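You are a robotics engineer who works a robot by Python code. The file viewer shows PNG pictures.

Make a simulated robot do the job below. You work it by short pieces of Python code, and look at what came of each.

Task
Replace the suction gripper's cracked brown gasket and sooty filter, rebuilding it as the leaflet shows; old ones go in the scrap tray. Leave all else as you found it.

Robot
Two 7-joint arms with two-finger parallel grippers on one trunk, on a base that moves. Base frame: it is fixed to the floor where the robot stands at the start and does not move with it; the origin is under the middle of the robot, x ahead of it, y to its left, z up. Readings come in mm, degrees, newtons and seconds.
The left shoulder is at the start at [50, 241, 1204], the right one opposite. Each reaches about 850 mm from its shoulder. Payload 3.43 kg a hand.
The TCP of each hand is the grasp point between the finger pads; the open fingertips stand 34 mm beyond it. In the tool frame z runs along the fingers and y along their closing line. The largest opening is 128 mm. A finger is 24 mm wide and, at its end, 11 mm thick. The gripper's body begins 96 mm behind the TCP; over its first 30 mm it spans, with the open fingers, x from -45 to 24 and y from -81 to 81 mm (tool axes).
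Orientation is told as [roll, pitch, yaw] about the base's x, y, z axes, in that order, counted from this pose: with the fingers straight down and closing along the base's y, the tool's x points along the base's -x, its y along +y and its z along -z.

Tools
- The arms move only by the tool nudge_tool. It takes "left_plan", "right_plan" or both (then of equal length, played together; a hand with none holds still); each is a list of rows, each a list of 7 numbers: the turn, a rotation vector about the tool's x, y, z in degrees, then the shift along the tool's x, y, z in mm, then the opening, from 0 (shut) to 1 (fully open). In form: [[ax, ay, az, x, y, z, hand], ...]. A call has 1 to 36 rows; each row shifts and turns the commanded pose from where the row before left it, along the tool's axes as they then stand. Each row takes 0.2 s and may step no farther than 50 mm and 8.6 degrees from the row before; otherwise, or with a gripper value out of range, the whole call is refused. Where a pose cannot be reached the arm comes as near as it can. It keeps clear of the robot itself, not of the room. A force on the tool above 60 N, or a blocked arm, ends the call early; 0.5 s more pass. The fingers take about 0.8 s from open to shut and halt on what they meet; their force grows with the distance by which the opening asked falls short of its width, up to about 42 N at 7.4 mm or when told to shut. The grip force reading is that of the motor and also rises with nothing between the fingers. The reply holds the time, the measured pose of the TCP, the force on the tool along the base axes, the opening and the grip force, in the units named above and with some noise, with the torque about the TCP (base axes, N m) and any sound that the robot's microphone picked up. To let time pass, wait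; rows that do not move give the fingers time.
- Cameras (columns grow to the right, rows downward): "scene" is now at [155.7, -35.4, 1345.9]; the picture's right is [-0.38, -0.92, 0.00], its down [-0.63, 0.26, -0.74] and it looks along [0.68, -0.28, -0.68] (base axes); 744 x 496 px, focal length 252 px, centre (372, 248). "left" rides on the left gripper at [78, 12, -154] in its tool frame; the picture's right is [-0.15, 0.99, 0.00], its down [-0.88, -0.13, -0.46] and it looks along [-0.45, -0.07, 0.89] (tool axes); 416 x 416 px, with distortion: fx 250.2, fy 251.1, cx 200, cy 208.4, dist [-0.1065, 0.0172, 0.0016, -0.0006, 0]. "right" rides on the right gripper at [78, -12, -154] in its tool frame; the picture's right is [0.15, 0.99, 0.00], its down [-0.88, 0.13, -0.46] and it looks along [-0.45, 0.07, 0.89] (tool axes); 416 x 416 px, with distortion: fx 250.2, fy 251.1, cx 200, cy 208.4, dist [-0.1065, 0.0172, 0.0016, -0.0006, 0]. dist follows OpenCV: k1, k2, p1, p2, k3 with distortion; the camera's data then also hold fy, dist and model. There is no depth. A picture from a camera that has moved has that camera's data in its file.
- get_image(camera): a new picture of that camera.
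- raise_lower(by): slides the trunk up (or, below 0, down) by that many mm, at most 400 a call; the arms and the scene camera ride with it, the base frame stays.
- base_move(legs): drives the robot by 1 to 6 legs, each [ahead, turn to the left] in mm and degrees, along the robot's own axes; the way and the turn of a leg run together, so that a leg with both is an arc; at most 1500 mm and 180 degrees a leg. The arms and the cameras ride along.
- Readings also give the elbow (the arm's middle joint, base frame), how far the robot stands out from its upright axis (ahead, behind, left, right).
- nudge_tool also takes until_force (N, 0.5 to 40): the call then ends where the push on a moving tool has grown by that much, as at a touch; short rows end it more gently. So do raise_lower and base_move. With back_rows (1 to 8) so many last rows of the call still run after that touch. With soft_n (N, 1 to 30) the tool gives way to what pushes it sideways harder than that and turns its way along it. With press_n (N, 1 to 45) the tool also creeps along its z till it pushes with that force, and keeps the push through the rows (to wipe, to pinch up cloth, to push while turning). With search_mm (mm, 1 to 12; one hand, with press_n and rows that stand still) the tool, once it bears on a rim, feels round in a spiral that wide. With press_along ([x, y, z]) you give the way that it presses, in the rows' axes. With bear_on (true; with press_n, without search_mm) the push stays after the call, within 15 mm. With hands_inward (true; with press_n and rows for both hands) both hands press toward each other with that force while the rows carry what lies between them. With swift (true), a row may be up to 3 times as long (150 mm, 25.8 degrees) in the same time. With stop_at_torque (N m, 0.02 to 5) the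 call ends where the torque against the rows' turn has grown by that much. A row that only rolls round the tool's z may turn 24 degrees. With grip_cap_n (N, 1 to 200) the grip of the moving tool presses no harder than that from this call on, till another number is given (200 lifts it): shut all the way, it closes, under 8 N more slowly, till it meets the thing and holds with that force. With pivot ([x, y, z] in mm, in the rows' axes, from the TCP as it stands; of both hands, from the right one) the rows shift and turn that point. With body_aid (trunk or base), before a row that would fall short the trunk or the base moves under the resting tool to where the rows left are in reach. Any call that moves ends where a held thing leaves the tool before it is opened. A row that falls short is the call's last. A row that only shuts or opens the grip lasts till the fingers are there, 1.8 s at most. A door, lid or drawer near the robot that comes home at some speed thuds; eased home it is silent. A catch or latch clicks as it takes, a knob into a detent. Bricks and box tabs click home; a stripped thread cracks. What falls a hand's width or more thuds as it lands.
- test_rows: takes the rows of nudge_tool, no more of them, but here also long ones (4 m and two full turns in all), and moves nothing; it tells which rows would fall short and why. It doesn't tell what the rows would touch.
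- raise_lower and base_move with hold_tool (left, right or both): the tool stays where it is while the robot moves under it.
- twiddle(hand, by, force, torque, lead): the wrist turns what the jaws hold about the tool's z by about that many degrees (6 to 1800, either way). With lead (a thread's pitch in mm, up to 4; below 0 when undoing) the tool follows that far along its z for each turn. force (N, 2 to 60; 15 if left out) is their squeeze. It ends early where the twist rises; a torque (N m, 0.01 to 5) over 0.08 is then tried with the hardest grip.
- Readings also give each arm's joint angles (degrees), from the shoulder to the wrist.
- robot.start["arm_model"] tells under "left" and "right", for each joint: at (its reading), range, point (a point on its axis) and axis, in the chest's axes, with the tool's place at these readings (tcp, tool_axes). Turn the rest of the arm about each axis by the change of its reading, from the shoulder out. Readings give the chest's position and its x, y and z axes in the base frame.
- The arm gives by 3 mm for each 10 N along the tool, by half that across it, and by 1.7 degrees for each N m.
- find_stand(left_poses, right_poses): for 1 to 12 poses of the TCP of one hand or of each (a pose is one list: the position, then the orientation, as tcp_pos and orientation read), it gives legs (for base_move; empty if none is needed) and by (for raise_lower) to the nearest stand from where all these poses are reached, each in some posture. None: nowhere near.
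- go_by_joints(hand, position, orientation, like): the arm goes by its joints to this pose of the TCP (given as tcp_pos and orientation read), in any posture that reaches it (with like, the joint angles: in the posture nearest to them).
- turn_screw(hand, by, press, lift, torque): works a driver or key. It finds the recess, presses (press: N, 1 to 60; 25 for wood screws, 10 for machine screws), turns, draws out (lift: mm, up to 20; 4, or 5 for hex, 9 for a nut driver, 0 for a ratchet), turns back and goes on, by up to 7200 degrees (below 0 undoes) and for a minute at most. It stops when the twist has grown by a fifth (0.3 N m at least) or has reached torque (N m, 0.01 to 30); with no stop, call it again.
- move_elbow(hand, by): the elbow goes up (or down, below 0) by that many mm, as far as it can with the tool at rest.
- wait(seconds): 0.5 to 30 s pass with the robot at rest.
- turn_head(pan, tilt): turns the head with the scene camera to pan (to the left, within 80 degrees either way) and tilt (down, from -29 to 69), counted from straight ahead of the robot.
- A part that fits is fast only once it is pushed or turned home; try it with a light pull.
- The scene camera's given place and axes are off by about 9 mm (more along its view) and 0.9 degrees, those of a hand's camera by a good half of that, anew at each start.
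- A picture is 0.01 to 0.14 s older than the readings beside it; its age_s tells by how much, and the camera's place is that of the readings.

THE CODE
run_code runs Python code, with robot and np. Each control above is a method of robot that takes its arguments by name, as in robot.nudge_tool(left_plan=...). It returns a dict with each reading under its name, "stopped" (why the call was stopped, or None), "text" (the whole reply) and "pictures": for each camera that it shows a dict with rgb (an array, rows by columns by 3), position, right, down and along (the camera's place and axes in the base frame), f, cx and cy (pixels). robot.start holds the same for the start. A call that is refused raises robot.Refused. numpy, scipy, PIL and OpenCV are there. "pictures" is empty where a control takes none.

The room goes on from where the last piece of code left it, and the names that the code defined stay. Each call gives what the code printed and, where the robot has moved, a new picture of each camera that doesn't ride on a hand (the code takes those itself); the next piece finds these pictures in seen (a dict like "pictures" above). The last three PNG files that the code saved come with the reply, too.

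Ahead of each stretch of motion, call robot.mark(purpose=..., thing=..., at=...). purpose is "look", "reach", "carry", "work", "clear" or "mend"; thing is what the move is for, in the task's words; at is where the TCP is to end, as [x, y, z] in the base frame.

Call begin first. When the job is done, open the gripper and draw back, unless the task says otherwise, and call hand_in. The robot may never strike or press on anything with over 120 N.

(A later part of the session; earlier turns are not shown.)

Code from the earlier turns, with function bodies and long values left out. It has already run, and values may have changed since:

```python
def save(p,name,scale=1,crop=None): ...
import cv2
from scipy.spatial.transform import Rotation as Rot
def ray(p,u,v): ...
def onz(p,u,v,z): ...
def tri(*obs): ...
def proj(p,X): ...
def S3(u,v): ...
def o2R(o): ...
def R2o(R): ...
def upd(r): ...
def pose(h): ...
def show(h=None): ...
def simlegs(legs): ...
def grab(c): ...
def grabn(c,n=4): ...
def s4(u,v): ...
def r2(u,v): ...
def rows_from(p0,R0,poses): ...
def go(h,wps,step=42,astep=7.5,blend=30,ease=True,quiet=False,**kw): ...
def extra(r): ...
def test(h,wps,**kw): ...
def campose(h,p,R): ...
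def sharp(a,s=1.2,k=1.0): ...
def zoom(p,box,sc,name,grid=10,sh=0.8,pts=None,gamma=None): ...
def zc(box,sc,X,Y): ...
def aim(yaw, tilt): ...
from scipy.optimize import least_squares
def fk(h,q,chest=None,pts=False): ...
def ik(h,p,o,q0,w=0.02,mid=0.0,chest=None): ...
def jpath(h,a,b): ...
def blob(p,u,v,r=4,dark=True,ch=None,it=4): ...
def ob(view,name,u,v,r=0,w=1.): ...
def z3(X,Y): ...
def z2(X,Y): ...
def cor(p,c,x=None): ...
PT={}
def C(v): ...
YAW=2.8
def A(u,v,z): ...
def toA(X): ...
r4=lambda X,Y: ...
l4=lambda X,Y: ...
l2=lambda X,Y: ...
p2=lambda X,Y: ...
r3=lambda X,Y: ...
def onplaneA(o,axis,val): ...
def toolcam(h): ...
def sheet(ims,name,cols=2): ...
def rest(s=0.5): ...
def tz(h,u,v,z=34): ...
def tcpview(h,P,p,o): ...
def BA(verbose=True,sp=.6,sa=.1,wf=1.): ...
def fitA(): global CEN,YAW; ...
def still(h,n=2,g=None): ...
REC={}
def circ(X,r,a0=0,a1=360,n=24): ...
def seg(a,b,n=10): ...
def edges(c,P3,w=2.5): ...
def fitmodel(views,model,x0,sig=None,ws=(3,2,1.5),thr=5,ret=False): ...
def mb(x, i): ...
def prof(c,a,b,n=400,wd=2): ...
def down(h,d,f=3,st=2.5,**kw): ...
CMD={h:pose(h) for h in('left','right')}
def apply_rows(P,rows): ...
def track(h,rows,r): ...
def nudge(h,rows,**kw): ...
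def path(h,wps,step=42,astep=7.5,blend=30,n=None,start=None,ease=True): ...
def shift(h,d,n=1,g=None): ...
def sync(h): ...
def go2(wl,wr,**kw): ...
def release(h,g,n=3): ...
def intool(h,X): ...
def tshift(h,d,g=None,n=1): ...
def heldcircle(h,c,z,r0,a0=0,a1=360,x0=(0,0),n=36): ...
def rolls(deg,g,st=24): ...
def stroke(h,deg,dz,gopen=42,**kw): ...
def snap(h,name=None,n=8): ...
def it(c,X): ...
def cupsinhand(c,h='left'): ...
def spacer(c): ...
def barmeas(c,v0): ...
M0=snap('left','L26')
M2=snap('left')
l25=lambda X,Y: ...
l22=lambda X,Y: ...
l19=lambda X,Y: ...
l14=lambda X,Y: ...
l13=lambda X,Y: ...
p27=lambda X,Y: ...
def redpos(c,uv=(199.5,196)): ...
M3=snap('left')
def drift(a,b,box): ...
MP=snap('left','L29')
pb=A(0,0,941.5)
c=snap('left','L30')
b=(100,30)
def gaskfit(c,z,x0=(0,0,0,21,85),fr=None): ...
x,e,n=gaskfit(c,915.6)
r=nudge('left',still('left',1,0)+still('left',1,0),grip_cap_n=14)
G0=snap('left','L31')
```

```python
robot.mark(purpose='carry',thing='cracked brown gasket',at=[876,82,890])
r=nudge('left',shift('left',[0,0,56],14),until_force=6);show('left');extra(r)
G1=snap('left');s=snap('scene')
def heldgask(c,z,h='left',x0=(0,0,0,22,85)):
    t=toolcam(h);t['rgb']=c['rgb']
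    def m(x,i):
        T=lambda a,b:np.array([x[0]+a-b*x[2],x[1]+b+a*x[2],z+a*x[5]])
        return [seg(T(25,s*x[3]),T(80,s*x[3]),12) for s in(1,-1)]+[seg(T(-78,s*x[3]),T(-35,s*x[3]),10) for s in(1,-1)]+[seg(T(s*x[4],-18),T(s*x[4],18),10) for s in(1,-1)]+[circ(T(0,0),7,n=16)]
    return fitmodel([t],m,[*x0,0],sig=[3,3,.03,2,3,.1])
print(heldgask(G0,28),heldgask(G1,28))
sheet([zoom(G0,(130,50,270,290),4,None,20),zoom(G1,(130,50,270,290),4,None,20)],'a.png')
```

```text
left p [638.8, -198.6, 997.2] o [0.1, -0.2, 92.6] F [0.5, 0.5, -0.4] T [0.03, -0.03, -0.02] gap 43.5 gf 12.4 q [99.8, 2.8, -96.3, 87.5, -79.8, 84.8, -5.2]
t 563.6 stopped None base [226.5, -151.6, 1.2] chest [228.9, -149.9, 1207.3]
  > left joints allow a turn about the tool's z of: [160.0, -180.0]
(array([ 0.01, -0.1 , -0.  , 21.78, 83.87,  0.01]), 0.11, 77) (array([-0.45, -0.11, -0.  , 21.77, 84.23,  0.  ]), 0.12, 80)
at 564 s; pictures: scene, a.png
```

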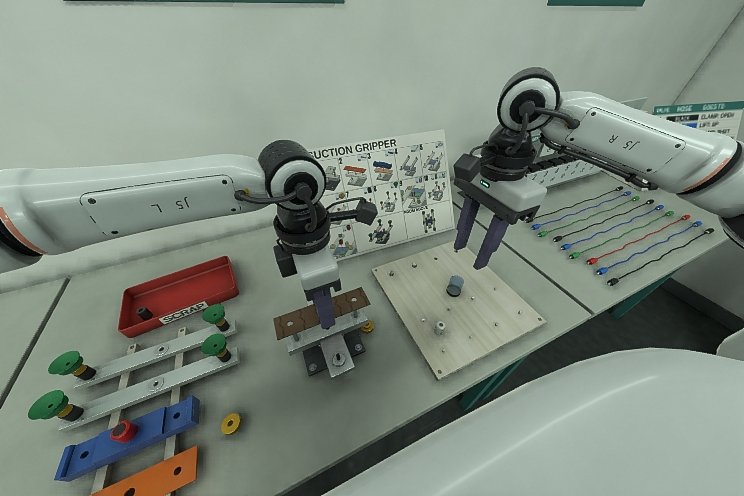

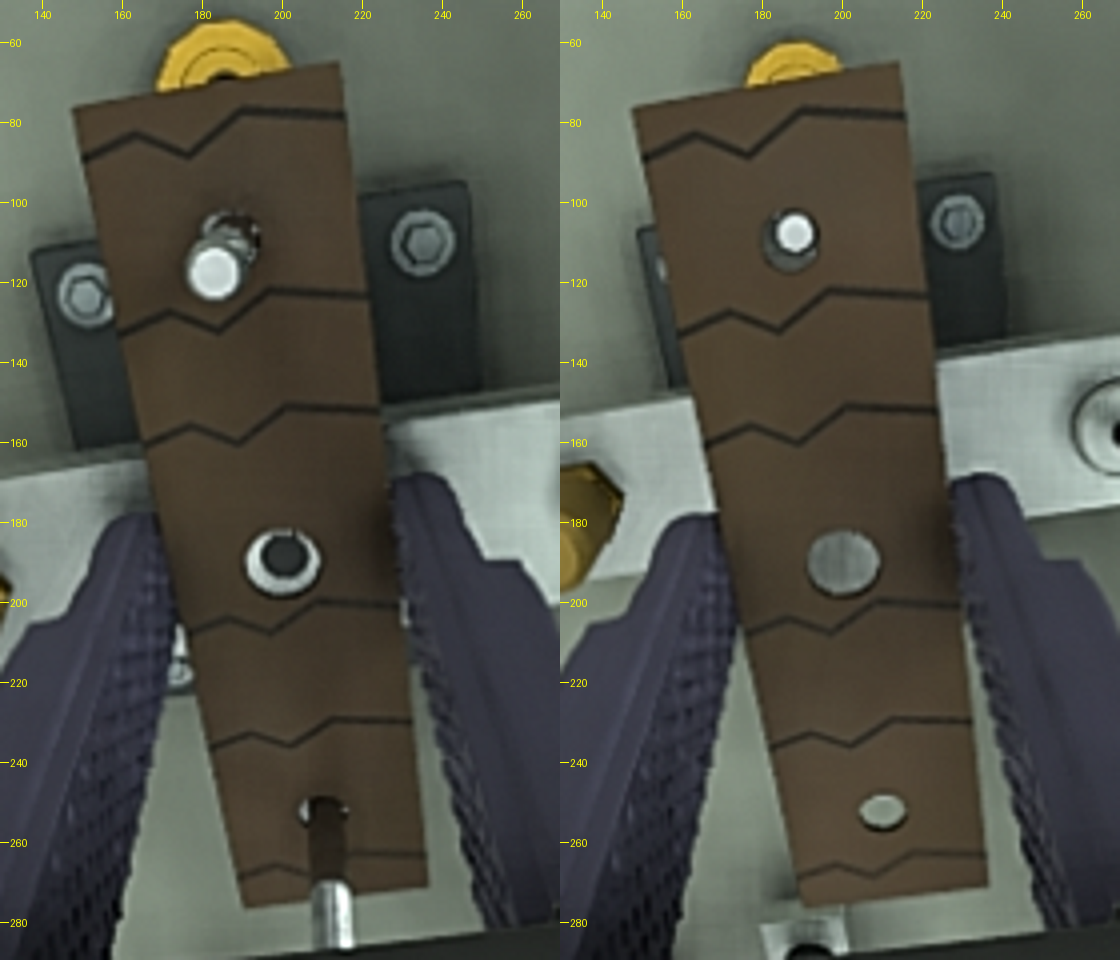

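```python
Rt=Rot.from_euler('y',-6,degrees=True).as_matrix()@o2R([0,0,98.5])
p=CMD['left'][0]
wp=[(p+[5,20,22],None),([800,30,1015],None),([874,84,975],Rt),([874,84,930],None)]
test('left',wp,step=[18,38,32,20],blend=25)
r=go('left',wp,step=[18,38,32,20],blend=25)
c=snap('left','L32');print(heldgask(c,28));zoom(c,(0,0,416,300),3,'a.png',20)
```

```text
15 rows: every row is in reach
left p [874.5, 84.5, 930.7] o [-5.9, 0.7, 98.1] F [-0.4, 0.4, 0.0] T [0.01, -0.01, -0.01] gap 43.5 gf 12.2 q [88.9, 19.6, -97.9, 45.0, -87.4, 78.0, -57.8]
t 567.0 stopped None base [226.5, -151.6, 1.2] chest [229.0, -149.8, 1207.3]
  > left joints allow a turn about the tool's z of: [110.0, -230.0]
(array([-0.76, -0.16, -0.  , 21.88, 84.57, -0.  ]), 0.1, 80)
at 567 s; pictures: scene, a.png
```

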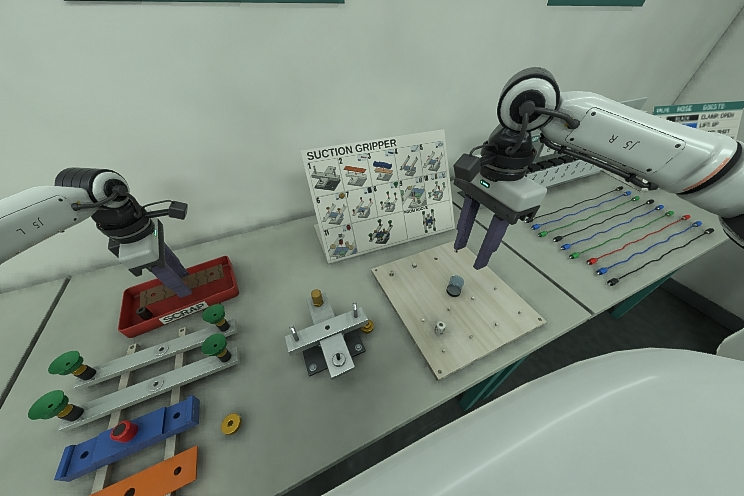

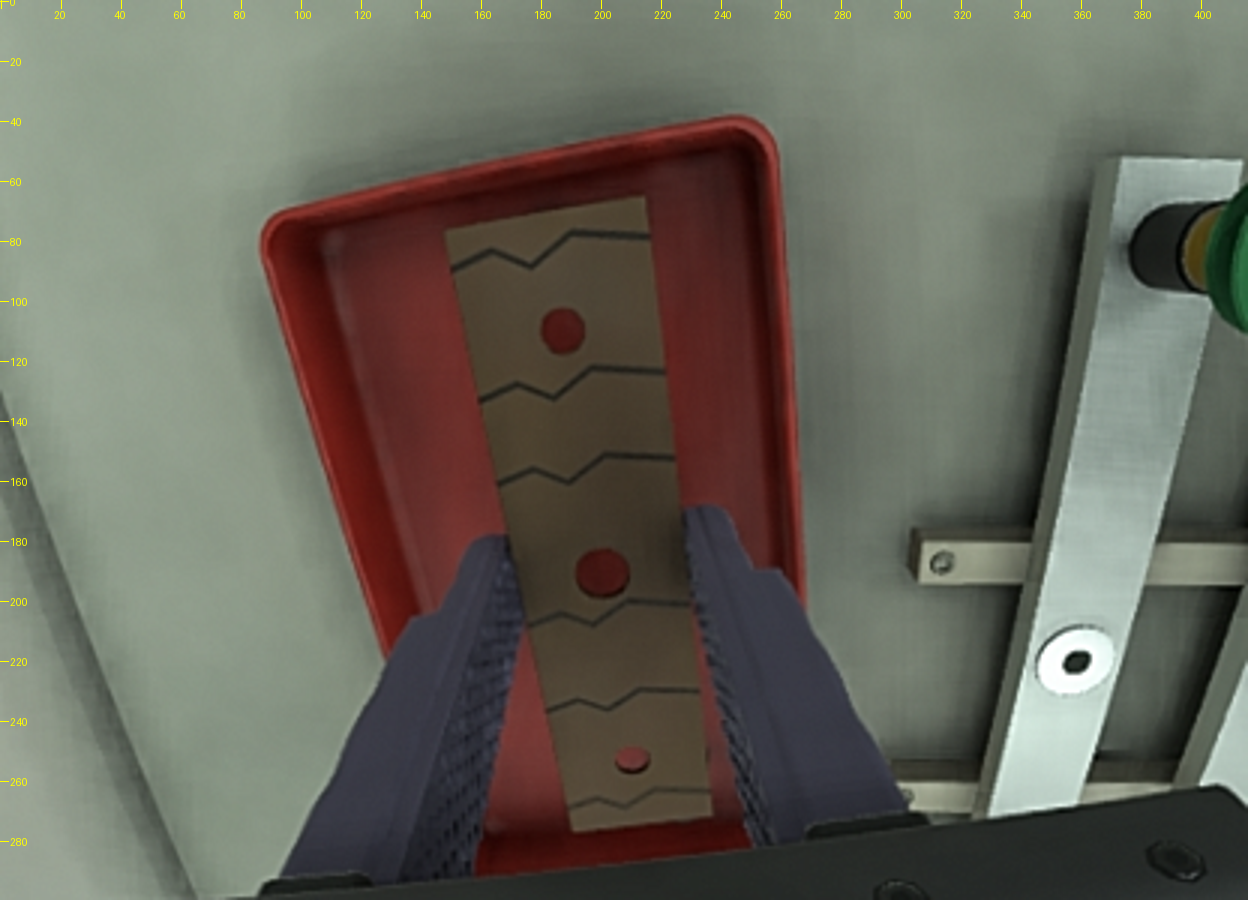

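```python
ty=np.radians(8.5);T2=np.array([[np.cos(ty),np.sin(ty),0],[-np.sin(ty),np.cos(ty),0],[0,0,1]])
toT=lambda X:(T2@(np.array(X)-[889,103,0])).round(1)
for n,q,z in[('rim right inner',(500,177),880),('rim right2',(700,132),880),('rim front',(780,350),880),('rim back',(320,430),880),('floor right',(500,203),853),('floor front',(755,350),853),('floor back',(370,400),853),('floor left',(520,838),853)]: print(n,toT(onz(c,*z3(*q),z)))
print('filter',toT([853.5,176,853]),toT(onz(C('L21'),*z3(182,697),881)))
p,R=CMD['left'];print('gasket',[toT(p+R@[a,b,29]) for a in(85,-85) for b in(22,-22)])
```

```text
rim right inner [  -2.  -111.6  880. ]
rim right2 [ -49.9 -113.5  880. ]
rim front [-64.3 -62.3 880. ]
rim back [ 61.6 -58.9 880. ]
floor right [   5.1 -108.3  853. ]
floor front [-60.  -59.5 853. ]
floor back [ 56.9 -61.4 853. ]
floor left [ 45.2 115.7 853. ]
filter [-24.3  77.4 853. ] [-27.2  76.9 881. ]
gasket [array([ -36.6, -102. ,  900.2]), array([   7.2, -102. ,  904.7]), array([-36.5,  67.9, 897.6]), array([  7.3,  68. , 902.1])]
at 567 s; pictures: none, as the robot has not moved
```

```python
Rt=Rot.from_euler('y',-9,degrees=True).as_matrix()@o2R([0,0,98.5])
wp=[([894,86,900],Rt)];test('left',wp,step=15)
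r=go('left',wp,step=15)
r=down('left',14,2.5,2.3)
robot.mark(purpose='clear',thing='cracked brown gasket',at=[880,86,970])
nudge('left',shift('left',[0,0,0.7],1)+still('left',1,52));show('left')
c=snap('left');zoom(c,(0,0,416,300),3,'a.png',20)
```

```text
4 rows: every row is in reach
left p [895.1, 85.2, 900.9] o [-8.9, 1.1, 98.6] F [-0.3, -0.2, -0.2] T [-0.02, -0.01, 0.0] gap 43.5 gf 12.0 q [85.3, 16.2, -98.0, 37.7, -88.7, 72.4, -60.7]
t 568.0 stopped None base [226.5, -151.6, 1.2] chest [228.9, -149.7, 1207.3]
  > left joints allow a turn about the tool's z of: [110.0, -230.0]
left p [894.4, 86.4, 892.7] o [-8.9, 1.1, 98.6] F [0.1, 0.0, 1.1] T [0.01, 0.05, -0.01] gap 43.5 gf 12.7 q [84.6, 15.8, -98.1, 37.0, -88.9, 71.8, -60.9]
t 569.8 stopped stopped in row 6 (left hand): the force on the tool changed by as much as was asked; the commanded pose now lies on the row's line, as far along as the tool got base [226.5, -151.6, 1.2] chest [228.8, -149.9, 1207.3]
left p [893.9, 86.4, 893.0] o [-8.9, 1.1, 98.6] F [0.3, -0.8, -0.6] T [-0.01, -0.01, 0.0] gap 51.7 gf 0.0 q [84.7, 15.9, -98.0, 36.9, -88.9, 71.9, -61.0]
t 570.6 stopped None base [226.5, -151.6, 1.2] chest [228.9, -149.9, 1207.3]
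at 571 s; pictures: scene, a.png
```

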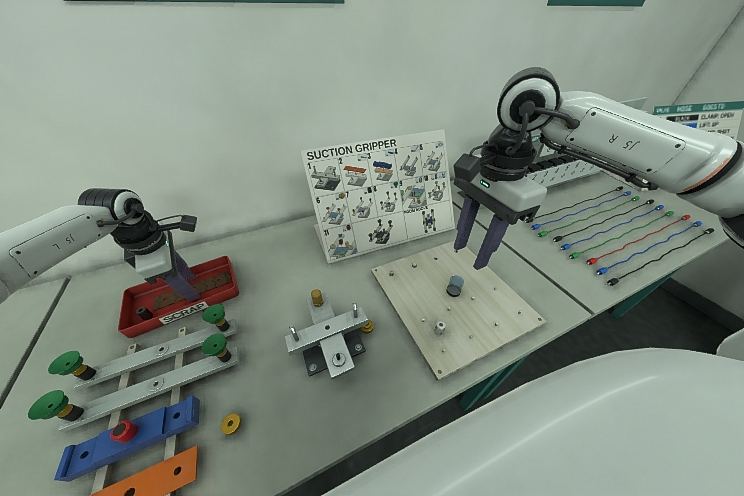

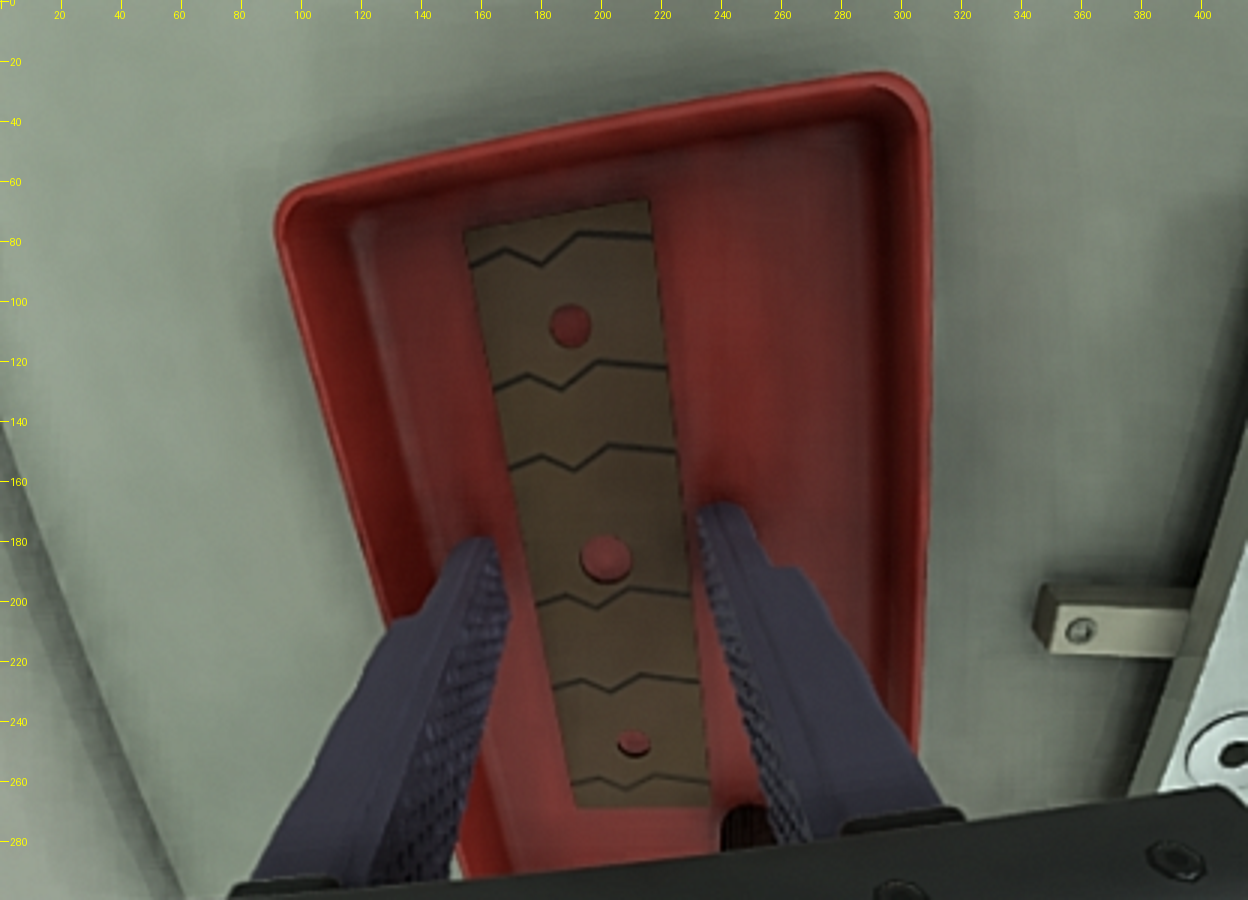

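```python
pg=np.array([517.0,126.4,894.])
p=CMD['left'][0]
wp=[(p+[-10,0,85],None),([700,110,1015],[0,0,90+YAW],56),(pg+[5,0,95],None),(pg+[0,0,24],None)]
test('left',wp,step=[28,46,44,24],blend=35)
robot.mark(purpose='reach',thing='new gasket',at=pg.tolist())
r=go('left',wp,step=[28,46,44,24],blend=35)
c=snap('left','L33');x=heldgask(c,c['tcp'][0][2]-866.3);print(x);zoom(c,(60,30,340,300),4,'a.png',20)
```

```text
15 rows: every row is in reach
left p [517.0, 127.5, 917.7] o [-0.2, -0.2, 92.8] F [0.0, 0.5, 0.2] T [-0.01, 0.0, 0.02] gap 55.0 gf 0.0 q [91.2, 73.1, -104.8, 138.6, -100.2, 80.9, -22.5]
t 574.1 stopped None base [226.5, -151.6, 1.2] chest [228.8, -149.8, 1207.6]
  > left joints allow a turn about the tool's z of: [150.0, -190.0]
(array([-0.02, -0.03,  0.  , 21.97, 84.97, -0.  ]), 0.09, 80)
at 574 s; pictures: scene, a.png
```

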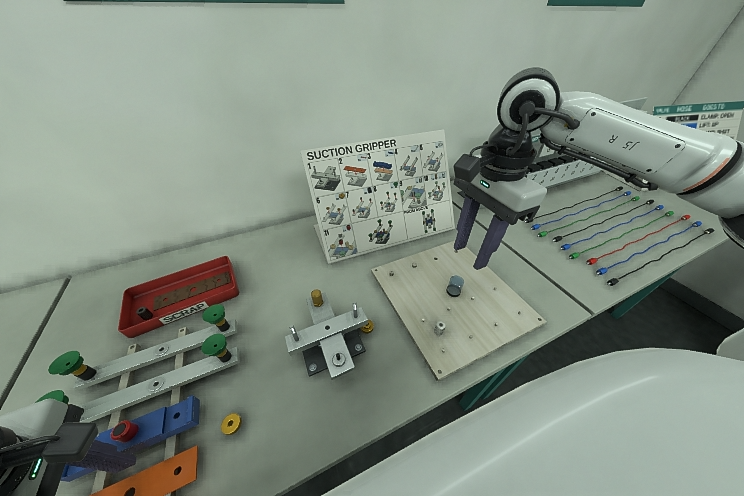

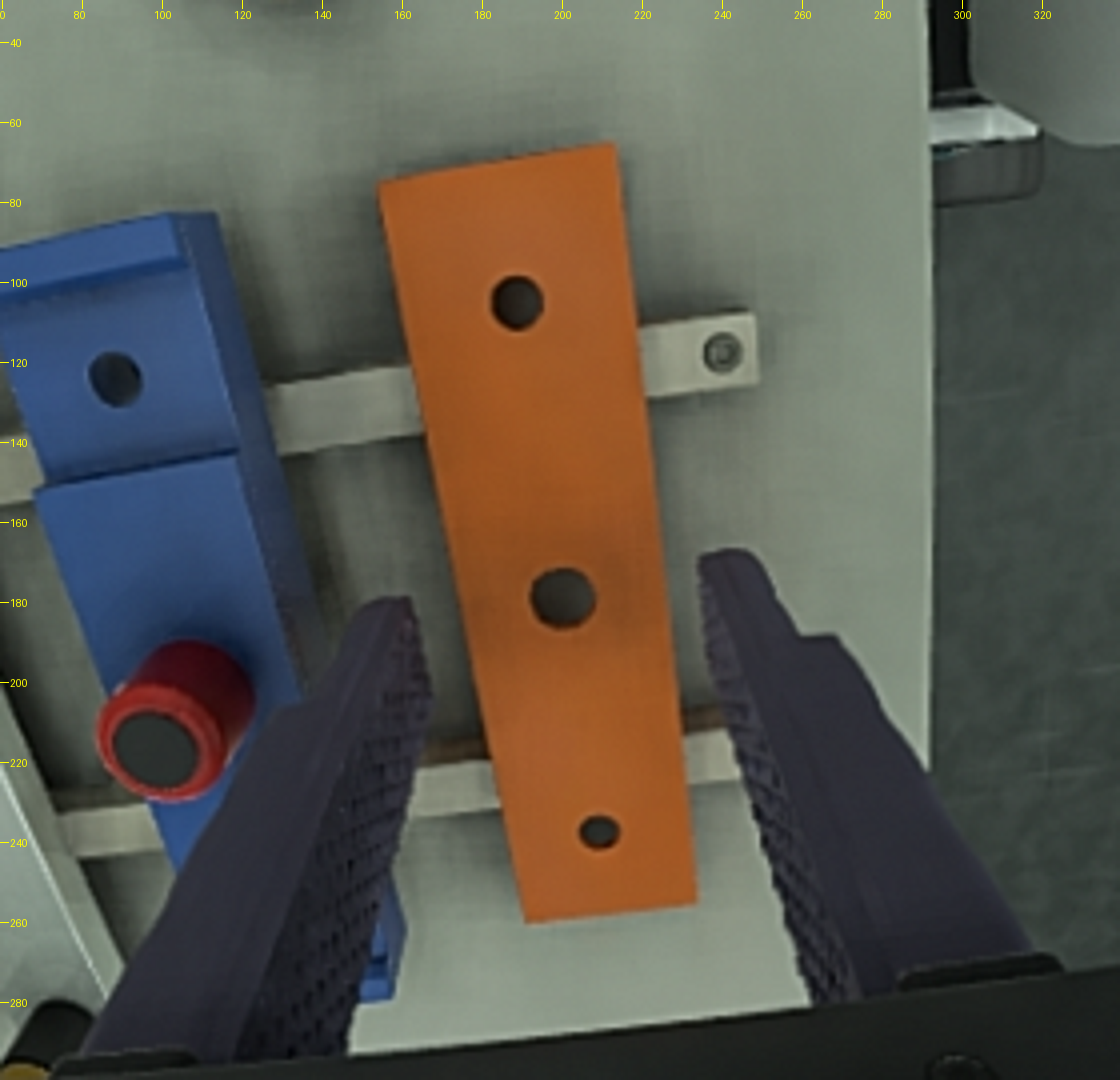

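```python
r=go('left',[(pg,None)],step=14)
r=nudge('left',still('left',1,0)+still('left',1,0),grip_cap_n=14);show('left')
N0=snap('left');print(heldgask(N0,28))
po,Ro=REC['oldg'];print(po,R2o(Ro))
robot.mark(purpose='carry',thing='new gasket',at=po.tolist())
r=go('left',[(pg+[0,0,70],None),([560,-20,1015],None),(po+[0,0,78],Ro),(po+[0,0,57],None)],step=[24,38,36,12],blend=25)
N1=snap('left','L34');print(heldgask(N1,28));
sheet([zoom(G1,(130,50,270,290),4,None,20),zoom(N1,(130,50,270,290),4,None,20)],'a.png')
```

```text
left p [517.4, 126.9, 893.7] o [-0.1, -0.2, 92.9] F [0.3, 0.9, -0.5] T [0.01, 0.01, 0.03] gap 55.0 gf 0.0 q [87.6, 72.0, -106.6, 137.3, -104.7, 78.1, -21.7]
t 574.9 stopped None base [226.5, -151.6, 1.2] chest [229.0, -149.9, 1207.6]
  > left joints allow a turn about the tool's z of: [150.0, -190.0]
left p [517.4, 127.0, 893.6] o [-0.1, -0.2, 92.9] F [-0.8, -0.5, 0.3] T [-0.02, -0.01, -0.01] gap 43.8 gf 12.6 q [87.6, 72.0, -106.6, 137.3, -104.7, 78.1, -21.7]
t 576.4 stopped None base [226.5, -151.6, 1.2] chest [228.9, -149.9, 1207.6]
(array([-1.08, -0.22,  0.  , 22.01, 85.14, -0.01]), 0.1, 80)
[ 637.75607896 -197.75322656  941.5       ] [-0.         -0.         92.74333432]
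left p [638.4, -198.2, 998.1] o [-0.1, -0.3, 92.9] F [-0.6, 0.0, 0.1] T [0.0, -0.04, 0.0] gap 43.8 gf 12.2 q [98.5, 2.9, -94.4, 87.4, -81.3, 86.7, -4.8]
t 579.8 stopped None base [226.5, -151.6, 1.2] chest [227.8, -151.1, 1204.8]
  > left joints allow a turn about the tool's z of: [160.0, -180.0]
(array([-0.85, -0.26,  0.  , 22.05, 85.1 , -0.  ]), 0.1, 80)
at 580 s; pictures: scene, a.png
```

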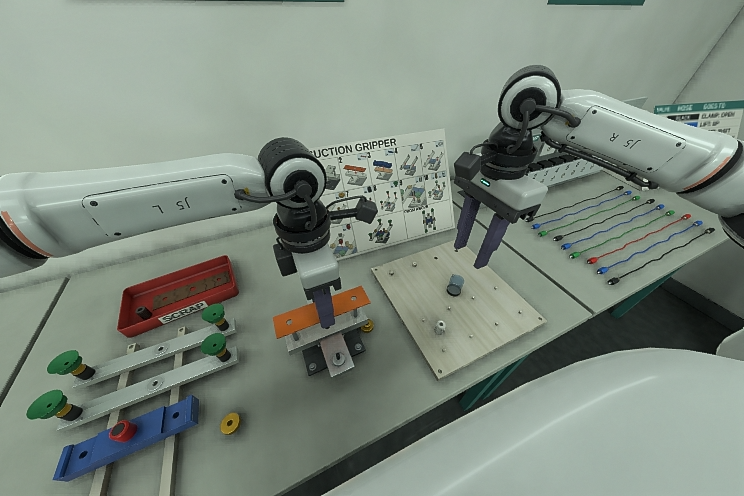

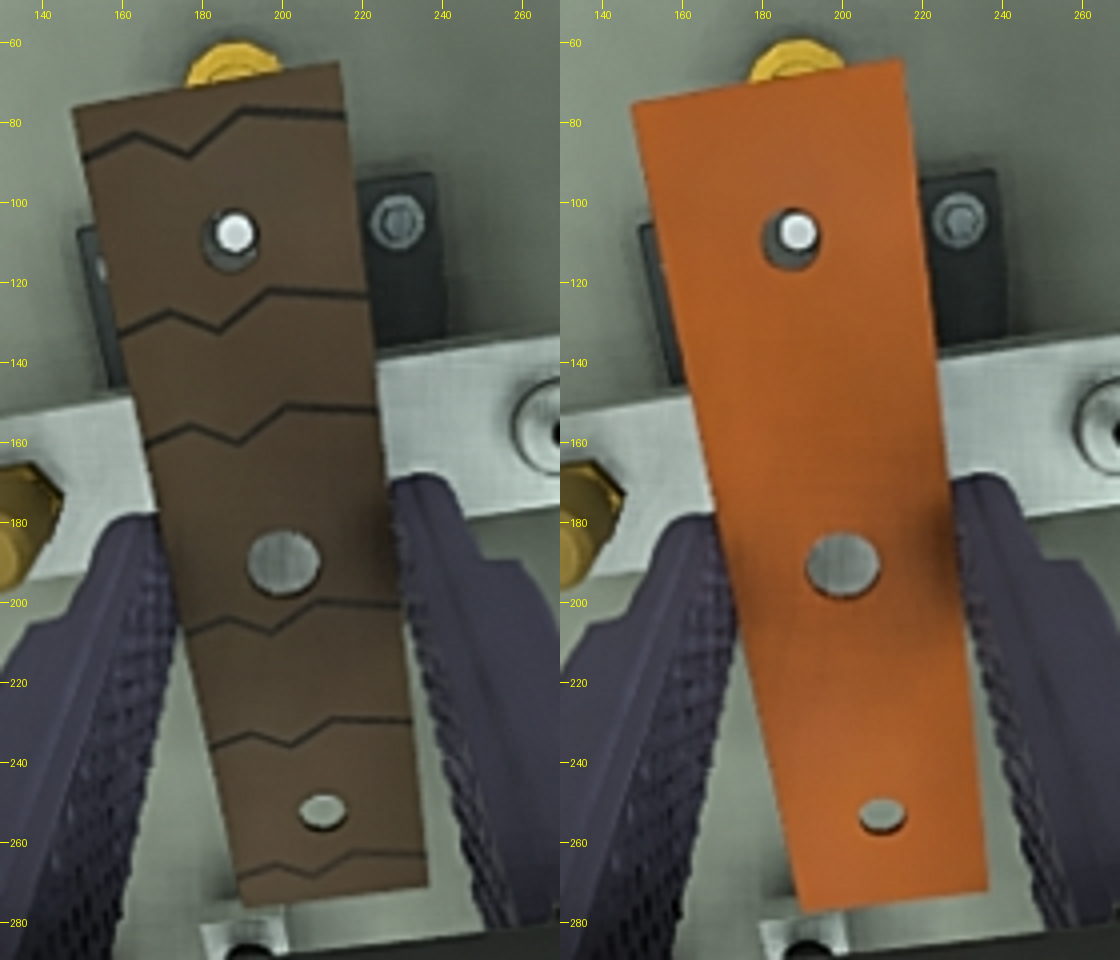

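```python
def toolpt(h,u,v,z): return onz(toolcam(h),u,v,z).round(2)
st=blob(N1,189,107.3,6,dark=False);print('stud',toolpt('left',*st,998.5-961),'hole',heldcircle('left',N1,28,5,90,330,x0=(59,0)))
r=nudge('left',tshift('left',[0.2,0.4,3])+tshift('left',[0,0,13],None,5),until_force=3);show('left')
N2=snap('left');print(heldgask(N2,28));zoom(N2,(130,50,270,290),4,'a.png',20)
```

```text
stud [59.63  0.84 37.5 ] hole (array([58.98, -0.15,  5.01]), 0.1, 34)
left p [638.1, -198.7, 982.2] o [-0.1, -0.2, 92.9] F [-1.0, -0.1, -0.5] T [-0.01, -0.03, 0.02] gap 43.8 gf 12.7 q [97.1, 2.8, -95.7, 87.8, -82.7, 85.2, -4.4]
t 581.3 stopped None base [226.5, -151.6, 1.2] chest [227.8, -151.0, 1204.8]
(array([-1.18, -0.26,  0.  , 22.04, 85.38, -0.01]), 0.1, 80)
at 581 s; pictures: scene, a.png
```

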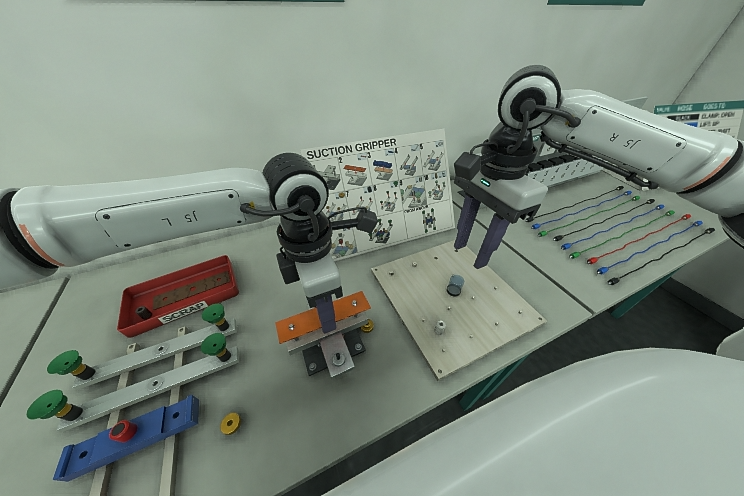

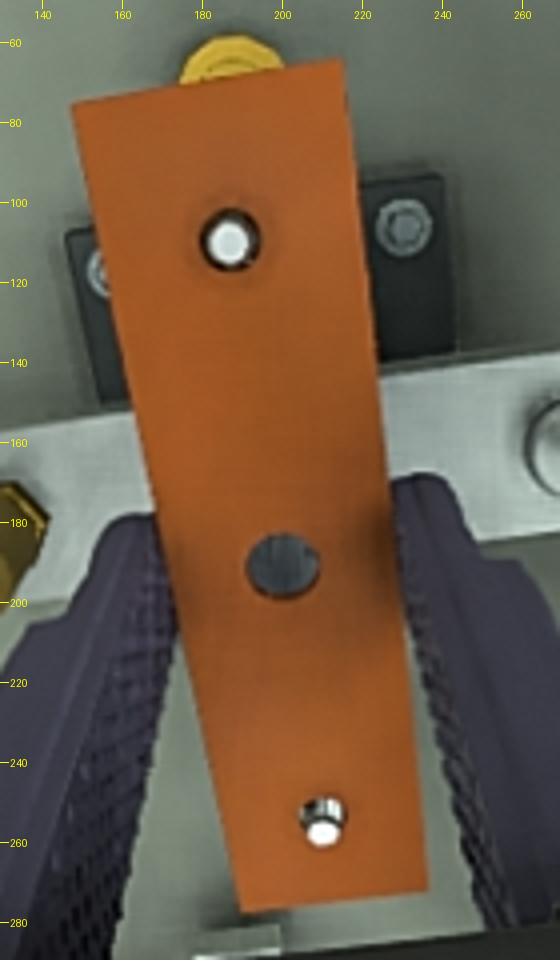

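```python
r=nudge('left',tshift('left',[0,0,35],None,7)+tshift('left',[0,0,11],None,5),until_force=3);show('left')
N3=snap('left');print(heldgask(N3,28));REC['newg']=CMD['left'];print(CMD['left'][0])
robot.mark(purpose='clear',thing='new gasket',at=(CMD['left'][0]+[0,0,70]).tolist())
release('left',54)
N4=snap('left','L35');print(heldgask(N4,28));sheet([zoom(N3,(130,50,270,290),4,None,20),zoom(N4,(130,50,270,290),4,None,20)],'a.png')
```

```text
left p [638.2, -197.1, 941.7] o [-0.1, -0.2, 92.9] F [0.2, 0.0, -0.1] T [0.08, 0.01, -0.02] gap 43.8 gf 12.2 q [93.8, 2.3, -99.7, 87.7, -85.8, 80.9, -4.0]
t 584.2 stopped stopped in row 12 (left hand): the force on the tool changed by as much as was asked; the commanded pose now lies on the row's line, as far along as the tool got base [226.5, -151.6, 1.2] chest [228.2, -150.2, 1207.6]
(array([-0.48, -0.26,  0.  , 22.08, 84.79,  0.01]), 0.11, 76)
[ 637.36610976 -197.97214212  941.7       ]
(array([-0.47, -0.27,  0.  , 22.06, 84.81,  0.  ]), 0.1, 77)
at 585 s; pictures: scene, a.png
```

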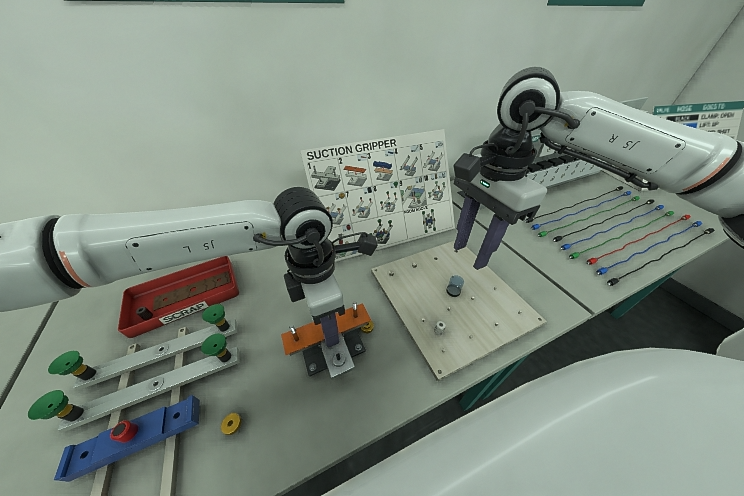

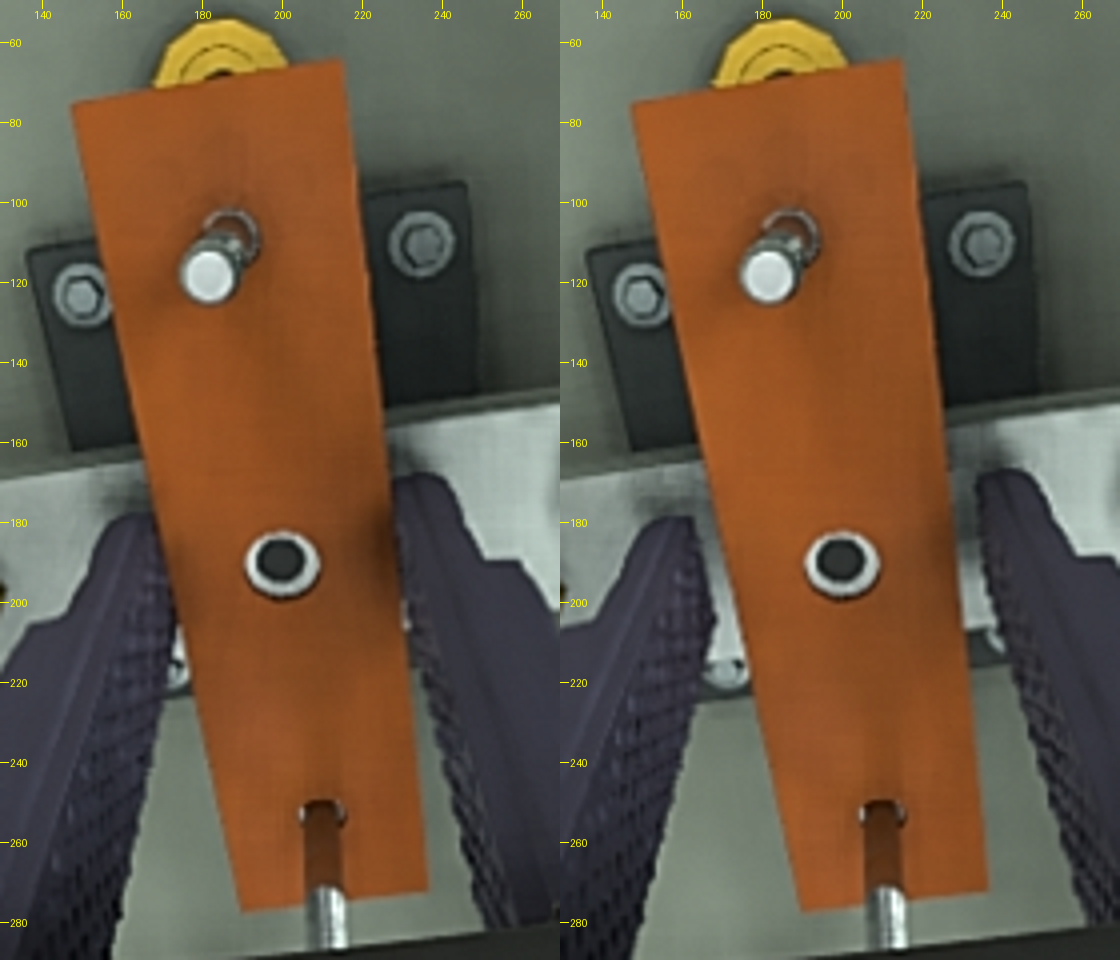

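```python
pm,Rm=REC['man_park'];pg=pm+[0,0,-1.7];p=CMD['left'][0]
robot.mark(purpose='reach',thing='blue block',at=pg.tolist())
r=go('left',[(p+[0,0,72],None),([600,60,1010],Rm,40),(pg+[0,0,55],None),(pg,None)],step=[28,46,36,18],blend=28)
c=snap('left','L36')
def blockholes(c,z):
    t=toolcam('left');t['rgb']=c['rgb'];o=[]
    for x0 in(60,-60):
        uv=proj(t,[x0,0,z]);uv=blob(t,*uv,8 if x0>0 else 6.5);o.append(toolpt('left',*uv,z))
    a=fitmodel([t],lambda x,i:[circ([x[0],x[1],z],x[2],0,360,24)],[*o[0][:2],5],sig=[2,2,.5])[0];b=fitmodel([t],lambda x,i:[circ([x[0],x[1],z],x[2],0,360,24)],[*o[1][:2],5],sig=[2,2,.5])[0]
    return a,b,'mid',((a+b)/2)[:2],'len',round(a[0]-b[0],1),'ang',round(np.degrees((a[1]-b[1])/(a[0]-b[0])),2)
print(blockholes(MP,929.2-884.9));print(blockholes(c,927.5-884.9));print(heldcircle('left',c,14.5,8.2))
zoom(c,(130,50,270,290),4,'a.png',20)
```

```text
left p [590.2, 130.3, 927.5] o [0.1, 0.1, 92.6] F [-0.1, 0.4, -0.3] T [0.02, 0.03, 0.0] gap 42.1 gf 0.1 q [91.5, 65.0, -101.0, 123.5, -94.8, 81.7, -30.1]
t 588.3 stopped None base [226.5, -151.6, 1.2] chest [229.2, -150.4, 1208.2]
  > left joints allow a turn about the tool's z of: [140.0, -200.0]
(array([61.06,  1.17,  3.78]), array([-58.6 ,   1.09,   4.64]), 'mid', array([1.23, 1.13]), 'len', np.float64(119.7), 'ang', np.float64(0.04))
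(array([60.51,  1.32,  3.79]), array([-59.21,   0.91,   4.64]), 'mid', array([0.65 , 1.115]), 'len', np.float64(119.7), 'ang', np.float64(0.2))
(array([-0.87,  0.61,  8.02]), 0.07, 36)
at 588 s; pictures: scene, a.png
```

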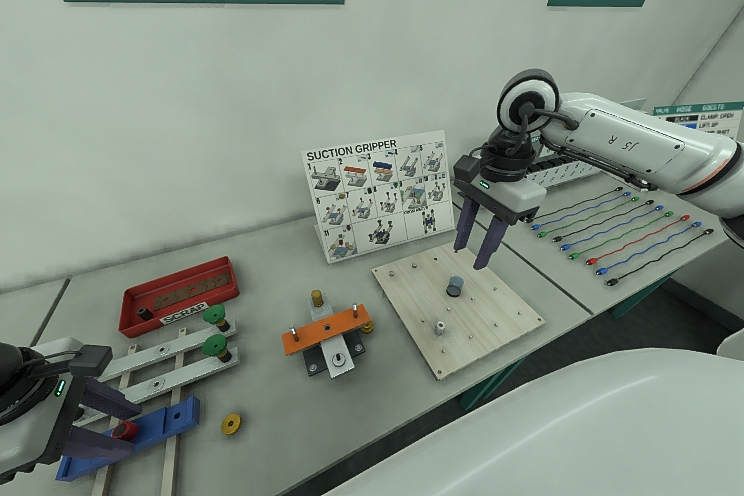

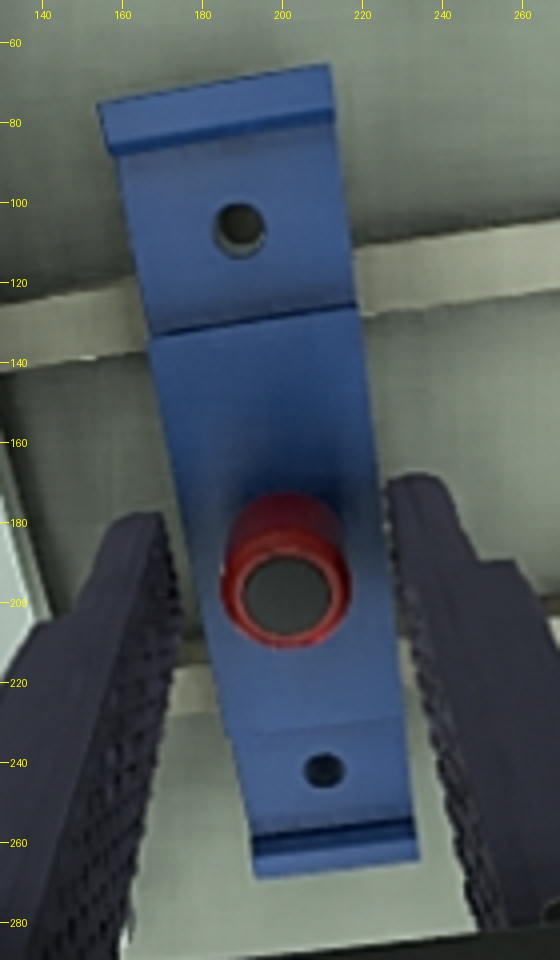

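```python
def blockfit(c,z,far=True):
    t=toolcam('left');t['rgb']=c['rgb']
    def m(x,i):
        T=lambda a,b,dz=0:np.array([x[0]+a-b*x[2],x[1]+b+a*x[2],x[3]+dz])
        L=[seg(T(18,s*20),T(40,s*20),8) for s in(1,-1)]+[seg(T(85,-17),T(85,17),10),seg(T(-85,-14),T(-85,14),8)]+[seg(T(78.5,s*20),T(84,s*20),4) for s in(1,-1)]+[seg(T(-84,s*20),T(-78.5,s*20),4) for s in(1,-1)]
        return L+[circ(T(0,0,-x[4]),x[5],0,360,24)]
    return fitmodel([t],m,[0,0,0,z,23,8],sig=[3,3,.03,4,4,1])
for nm,k,z in[('L25 before',C('L25'),988-941),('M0 regrip',M0,958-941),('M3 hanging',M3,40),('MP parked',MP,38.5),('now',c,36.6)]: print(nm,blockfit(k,z))
```

```text
L25 before (array([-0.07, -0.36, -0.  , 46.67, 24.6 ,  7.92]), 0.11, 74)
M0 regrip (array([ 0.22, -0.09, -0.  , 18.12, 24.67,  7.98]), 0.12, 74)
M3 hanging (array([-0.21,  0.11, -0.01, 40.96, 24.41,  8.04]), 0.21, 66)
MP parked (array([-0.05,  0.57, -0.  , 40.18, 24.61,  8.  ]), 0.11, 74)
now (array([-0.62,  0.6 , -0.  , 38.51, 24.54,  7.99]), 0.1, 74)
at 588 s; pictures: none, as the robot has not moved
```

```python
r=nudge('left',tshift('left',[-0.4,0.6,2.0],34)+still('left',2,0),grip_cap_n=200);show('left')
K0=snap('left');print(blockfit(K0,36.5))
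robot.mark(purpose='carry',thing='blue block',at=[637.4,-197.8,977])
r=nudge('left',shift('left',[0,0,8],2)+still('left',1));show('left')
K1=snap('left');f=blockfit(K1,36.5);print(f)
if not r['stopped'] and abs(f[0][3]-36.5)<2.5:
    p=CMD['left'][0];pt=np.array([637.5,-197.8,1029.])
    r=go('left',[(p+[0,0,60],None),([610,-20,1040],None),(pt+[0,0,18],[0,0,90+YAW]),(pt,None)],step=[22,32,30,10],blend=22)
    K2=snap('left','L37');print(blockfit(K2,36.5));zoom(K2,(90,40,310,290),4,'a.png',20,pts=proj(K2,[PT['stR'],PT['sil'],PT['sFR'],PT['sBR']]))
```

```text
left p [590.6, 129.4, 927.2] o [0.0, 0.1, 92.6] F [0.7, 0.5, 3.4] T [-0.04, 0.0, 0.03] gap 22.4 gf 42.3 q [91.4, 65.1, -101.0, 123.6, -95.0, 81.5, -30.0]
t 589.2 stopped None base [226.5, -151.6, 1.2] chest [229.1, -150.5, 1208.3]
(array([-0.8 , -0.18, -0.  , 37.46, 24.44,  8.01]), 0.1, 67)
left p [590.5, 130.5, 931.9] o [0.1, 0.1, 92.6] F [-0.1, 0.0, -2.9] T [0.01, 0.03, -0.03] gap 22.4 gf 41.6 q [92.0, 65.3, -100.3, 123.7, -94.0, 82.5, -30.3]
t 590.2 stopped None base [226.5, -151.6, 1.2] chest [229.3, -150.3, 1208.2]
(array([-0.83, -0.12, -0.  , 37.57, 25.69,  9.92]), 0.16, 63)
left p [638.7, -197.5, 1027.8] o [0.1, 0.1, 92.6] F [-0.3, -0.1, -3.1] T [0.01, 0.0, 0.01] gap 22.4 gf 41.9 q [102.4, 3.1, -93.7, 87.0, -77.4, 87.7, -5.6]
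t 594.1 stopped None base [226.5, -151.6, 1.2] chest [227.9, -150.7, 1205.7]
  > left joints allow a turn about the tool's z of: [160.0, -200.0]
(array([-0.93, -0.1 , -0.  , 37.68, 24.5 ,  8.  ]), 0.11, 68)
at 594 s; pictures: scene, a.png
```

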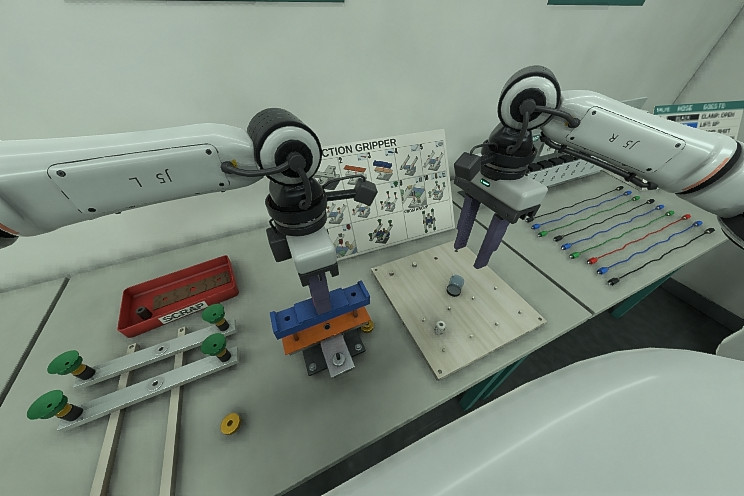

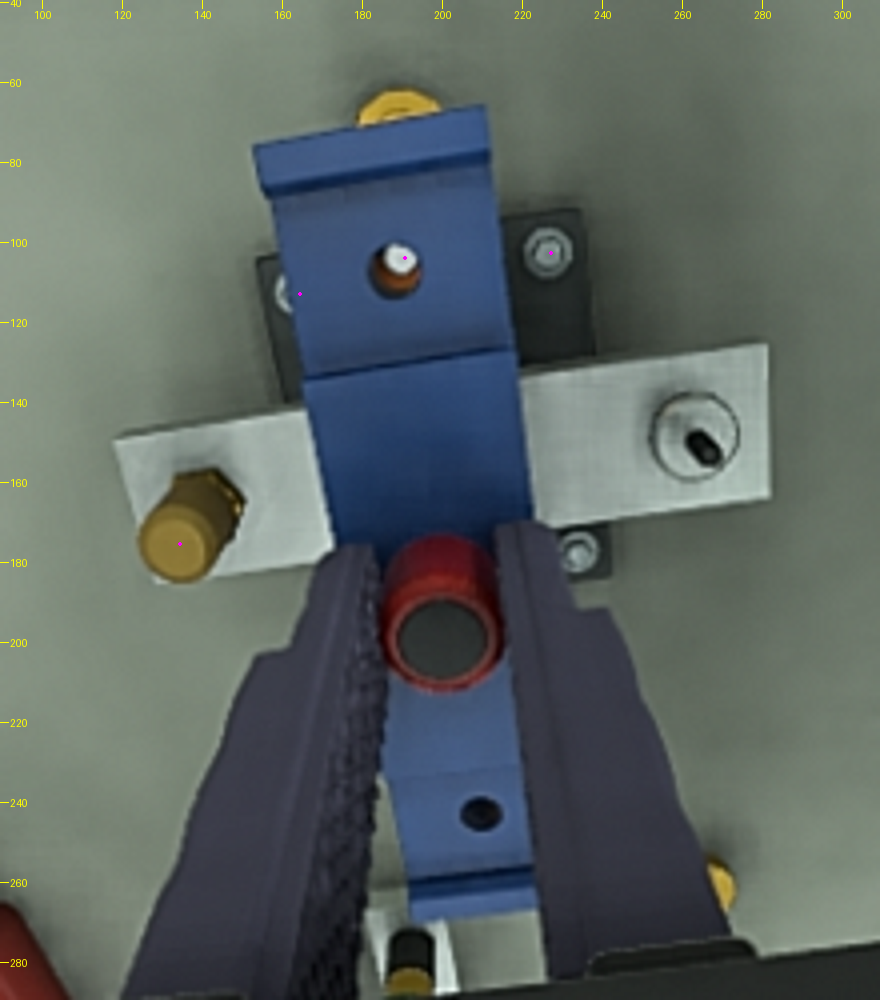

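```python
b=(90,40)
def locate(c,obs):
    """true tool offset (dx,dy,dz,yaw) in base axes from landmarks"""
    p,R=c['tcp']
    def cam(x):
        Q=Rot.from_euler('z',x[3],degrees=True).as_matrix();k=dict(c);k['position']=p+x[:3]+Q@(c['position']-p)
        for n in('right','down','along'): k[n]=Q@c[n]
        k['tcp']=(p+x[:3],Q@R);return k
    f=lambda x:np.r_[np.concatenate([(proj(cam(x),PT[n])-uv)/.3 for n,uv in obs]),x/[1.2,1.2,1,.25]]
    s=least_squares(f,np.zeros(4));print('offset',s.x.round(2),'res',(s.fun[:-4]*.3).round(1));return cam(s.x)
stud=blob(K2,*zc(b,4,399,258),5,dark=False)
print('stud in tool',toolpt('left',*stud,1029-961))
BA(['stR','stL','boss','spig'],sp=.8)
K2=C('L37')
k=locate(K2,[('stR',stud),('sil',zc(b,4,174,547)),('sFR',zc(b,4,548,252)),('sFL',zc(b,4,578,551)),('boss',zc(b,4,695,437))])
print(it(k,PT['stR']),it(k,PT['stL']),blockfit(K2,37.5))
x=blockfit(K2,37.5)[0]
```

```text
stud in tool [59.59  0.05 68.  ]
scene [  9.01  -0.75 -19.1   -0.58   0.69   0.63] sd [1.29 1.31 1.2  0.14 0.13 0.13]
left [ 0.11  0.92  6.69 -0.08 -0.24 -0.07] sd [0.32 0.46 0.79 0.08 0.07 0.07]
right [ 4.69  1.43 -0.42  0.26 -0.2  -0.13] sd [0.34 0.46 0.85 0.09 0.08 0.07]
boss [ 562.6 -193.2  885.5] [ 3.3  4.  11.9]
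spig [ 570.  -201.2  927.8] [2.4 2.8 7.8]
stL [ 634.7 -138.2  960.2] [0.3 0.4 1. ]
stR [ 640.2 -257.5  961.2] [0.3 0.3 1.2]
cost 70.1 finger [11.2 33.7  1.4] rms 0.14 [('L19', 'sil', [-0.1, 0.8])]
dv {'P0': [0.1, -0.1, 0.0], 'L0': [0.1, 0.4, -0.0], 'R0': [0.0, 0.0, 0.0], 'P2': [0.1, 0.1, -0.1], 'L2': [-0.9, -0.4, -0.1], 'R1': [-0.3, 0.0, 0.2], 'R3': [0.4, -0.3, -0.6], 'R4': [-0.1, -0.4, 1.1], 'L4': [-0.1, -0.7, 0.4], 'R6': [0.4, -0.3, 0.3], 'R7': [0.0, -0.0, 0.0], 'R8': [-0.0, 0.8, -0.1], 'R9': [0.4, -0.1, -0.2], 'R10': [0.0, 0.0, 0.0], 'R11': [-0.1, 0.8, -0.2], 'R12': [-0.1, -0.2, -0.4], 'L13': [-0.9, 0.4, -0.5], 'L14': [0.0, 0.0, 0.0], 'L15': [0.0, 0.0, -0.0], 'L16': [-0.6, 0.4, -0.8], 'L17': [-0.4, -0.9, 0.0], 'P18': [-0.0, 0.0, -0.0], 'L19': [0.7, -0.1, 0.4], 'L20': [0.0, -0.0, -0.0], 'L21': [-0.3, 0.0, -0.1], 'L22': [0.4, -0.7, -1.4], 'L23': [-0.0, 0.0, -0.0], 'L24': [-0.1, -0.1, 0.7], 'L25': [0.1, -0.0, 0.3], 'L26': [-0.0, 0.0, 0.0], 'P27': [-0.0, -0.0, 0.0], 'L28': [0.4, 0.7, 0.1], 'L29': [0.0, 0.0, -0.0], 'L30': [0.2, 0.2, 0.2], 'L31': [-0.0, -0.0, -0.0], 'L32': [0.0, -0.0, 0.0], 'L33': [-0.0, -0.0, -0.0], 'L34': [-0.0, -0.0, -0.0], 'L35': [-0.0, -0.0, -0.0], 'L36': [-0.0, 0.0, -0.0], 'L37': [-0.0, -0.0, 0.0]}
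offset [-1.1   0.02 -0.16 -0.24] res [-0.6 -0.3  0.4 -0.5 -0.3  0.3  0.2 -0.3  0.6  0.9]
[59.91 -0.27 66.51] [-59.45   0.34  67.34] (array([-1.03, -0.06, -0.  , 37.93, 24.63,  7.99]), 0.12, 69)
at 594 s; pictures: none, as the robot has not moved
```

```python
import inspect
_fm=fitmodel
def fitmodel(views,model,x0,sig=None,ws=(3,2,1.5),thr=5):
    x=np.array(x0,float);x0=x.copy();sig=np.full(len(x),10.) if sig is None else np.array(sig,float)
    for w in ws:
        E=[[edges(c,P,w) for P in model(x,i)] for i,c in enumerate(views)]
        def f(x):
            o=[]
            for i,c in enumerate(views):
                for P,(e,n,st) in zip(model(x,i),E[i]): o+=list(((proj(c,P)-e)*n).sum(1)[st>thr]/.3)
            return np.r_[o,(x-x0)/sig]
        s=least_squares(f,x,loss='cauchy',f_scale=1.5);x=s.x
    return x.round(3),round(float(np.median(np.abs(s.fun[:-len(x)]))*.3),2),len(s.fun)-len(x)
x=blockfit(K2,37.5)[0];print(x,np.degrees(x[2]))
r=nudge('left',tshift('left',[0.9,0,1.5])+tshift('left',[0,0,14],None,7),until_force=4);show('left')
K3=snap('left');print(blockfit(K3,37.5));zoom(K3,(130,50,270,290),4,'a.png',20)
```

```text
[-1.026 -0.064 -0.004 37.934 24.627  7.994] -0.2291831180523293
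left p [637.8, -198.3, 1012.9] o [0.2, 0.1, 92.6] F [-1.5, 0.5, -2.6] T [0.02, 0.02, 0.0] gap 22.4 gf 41.9 q [101.1, 2.9, -94.8, 87.2, -78.7, 86.4, -5.4]
t 596.0 stopped None base [226.5, -151.6, 1.2] chest [227.9, -150.7, 1205.7]
(array([-0.992,  0.037, -0.004, 37.872, 24.677,  8.006]), 0.13, 65)
at 596 s; pictures: scene, a.png
```

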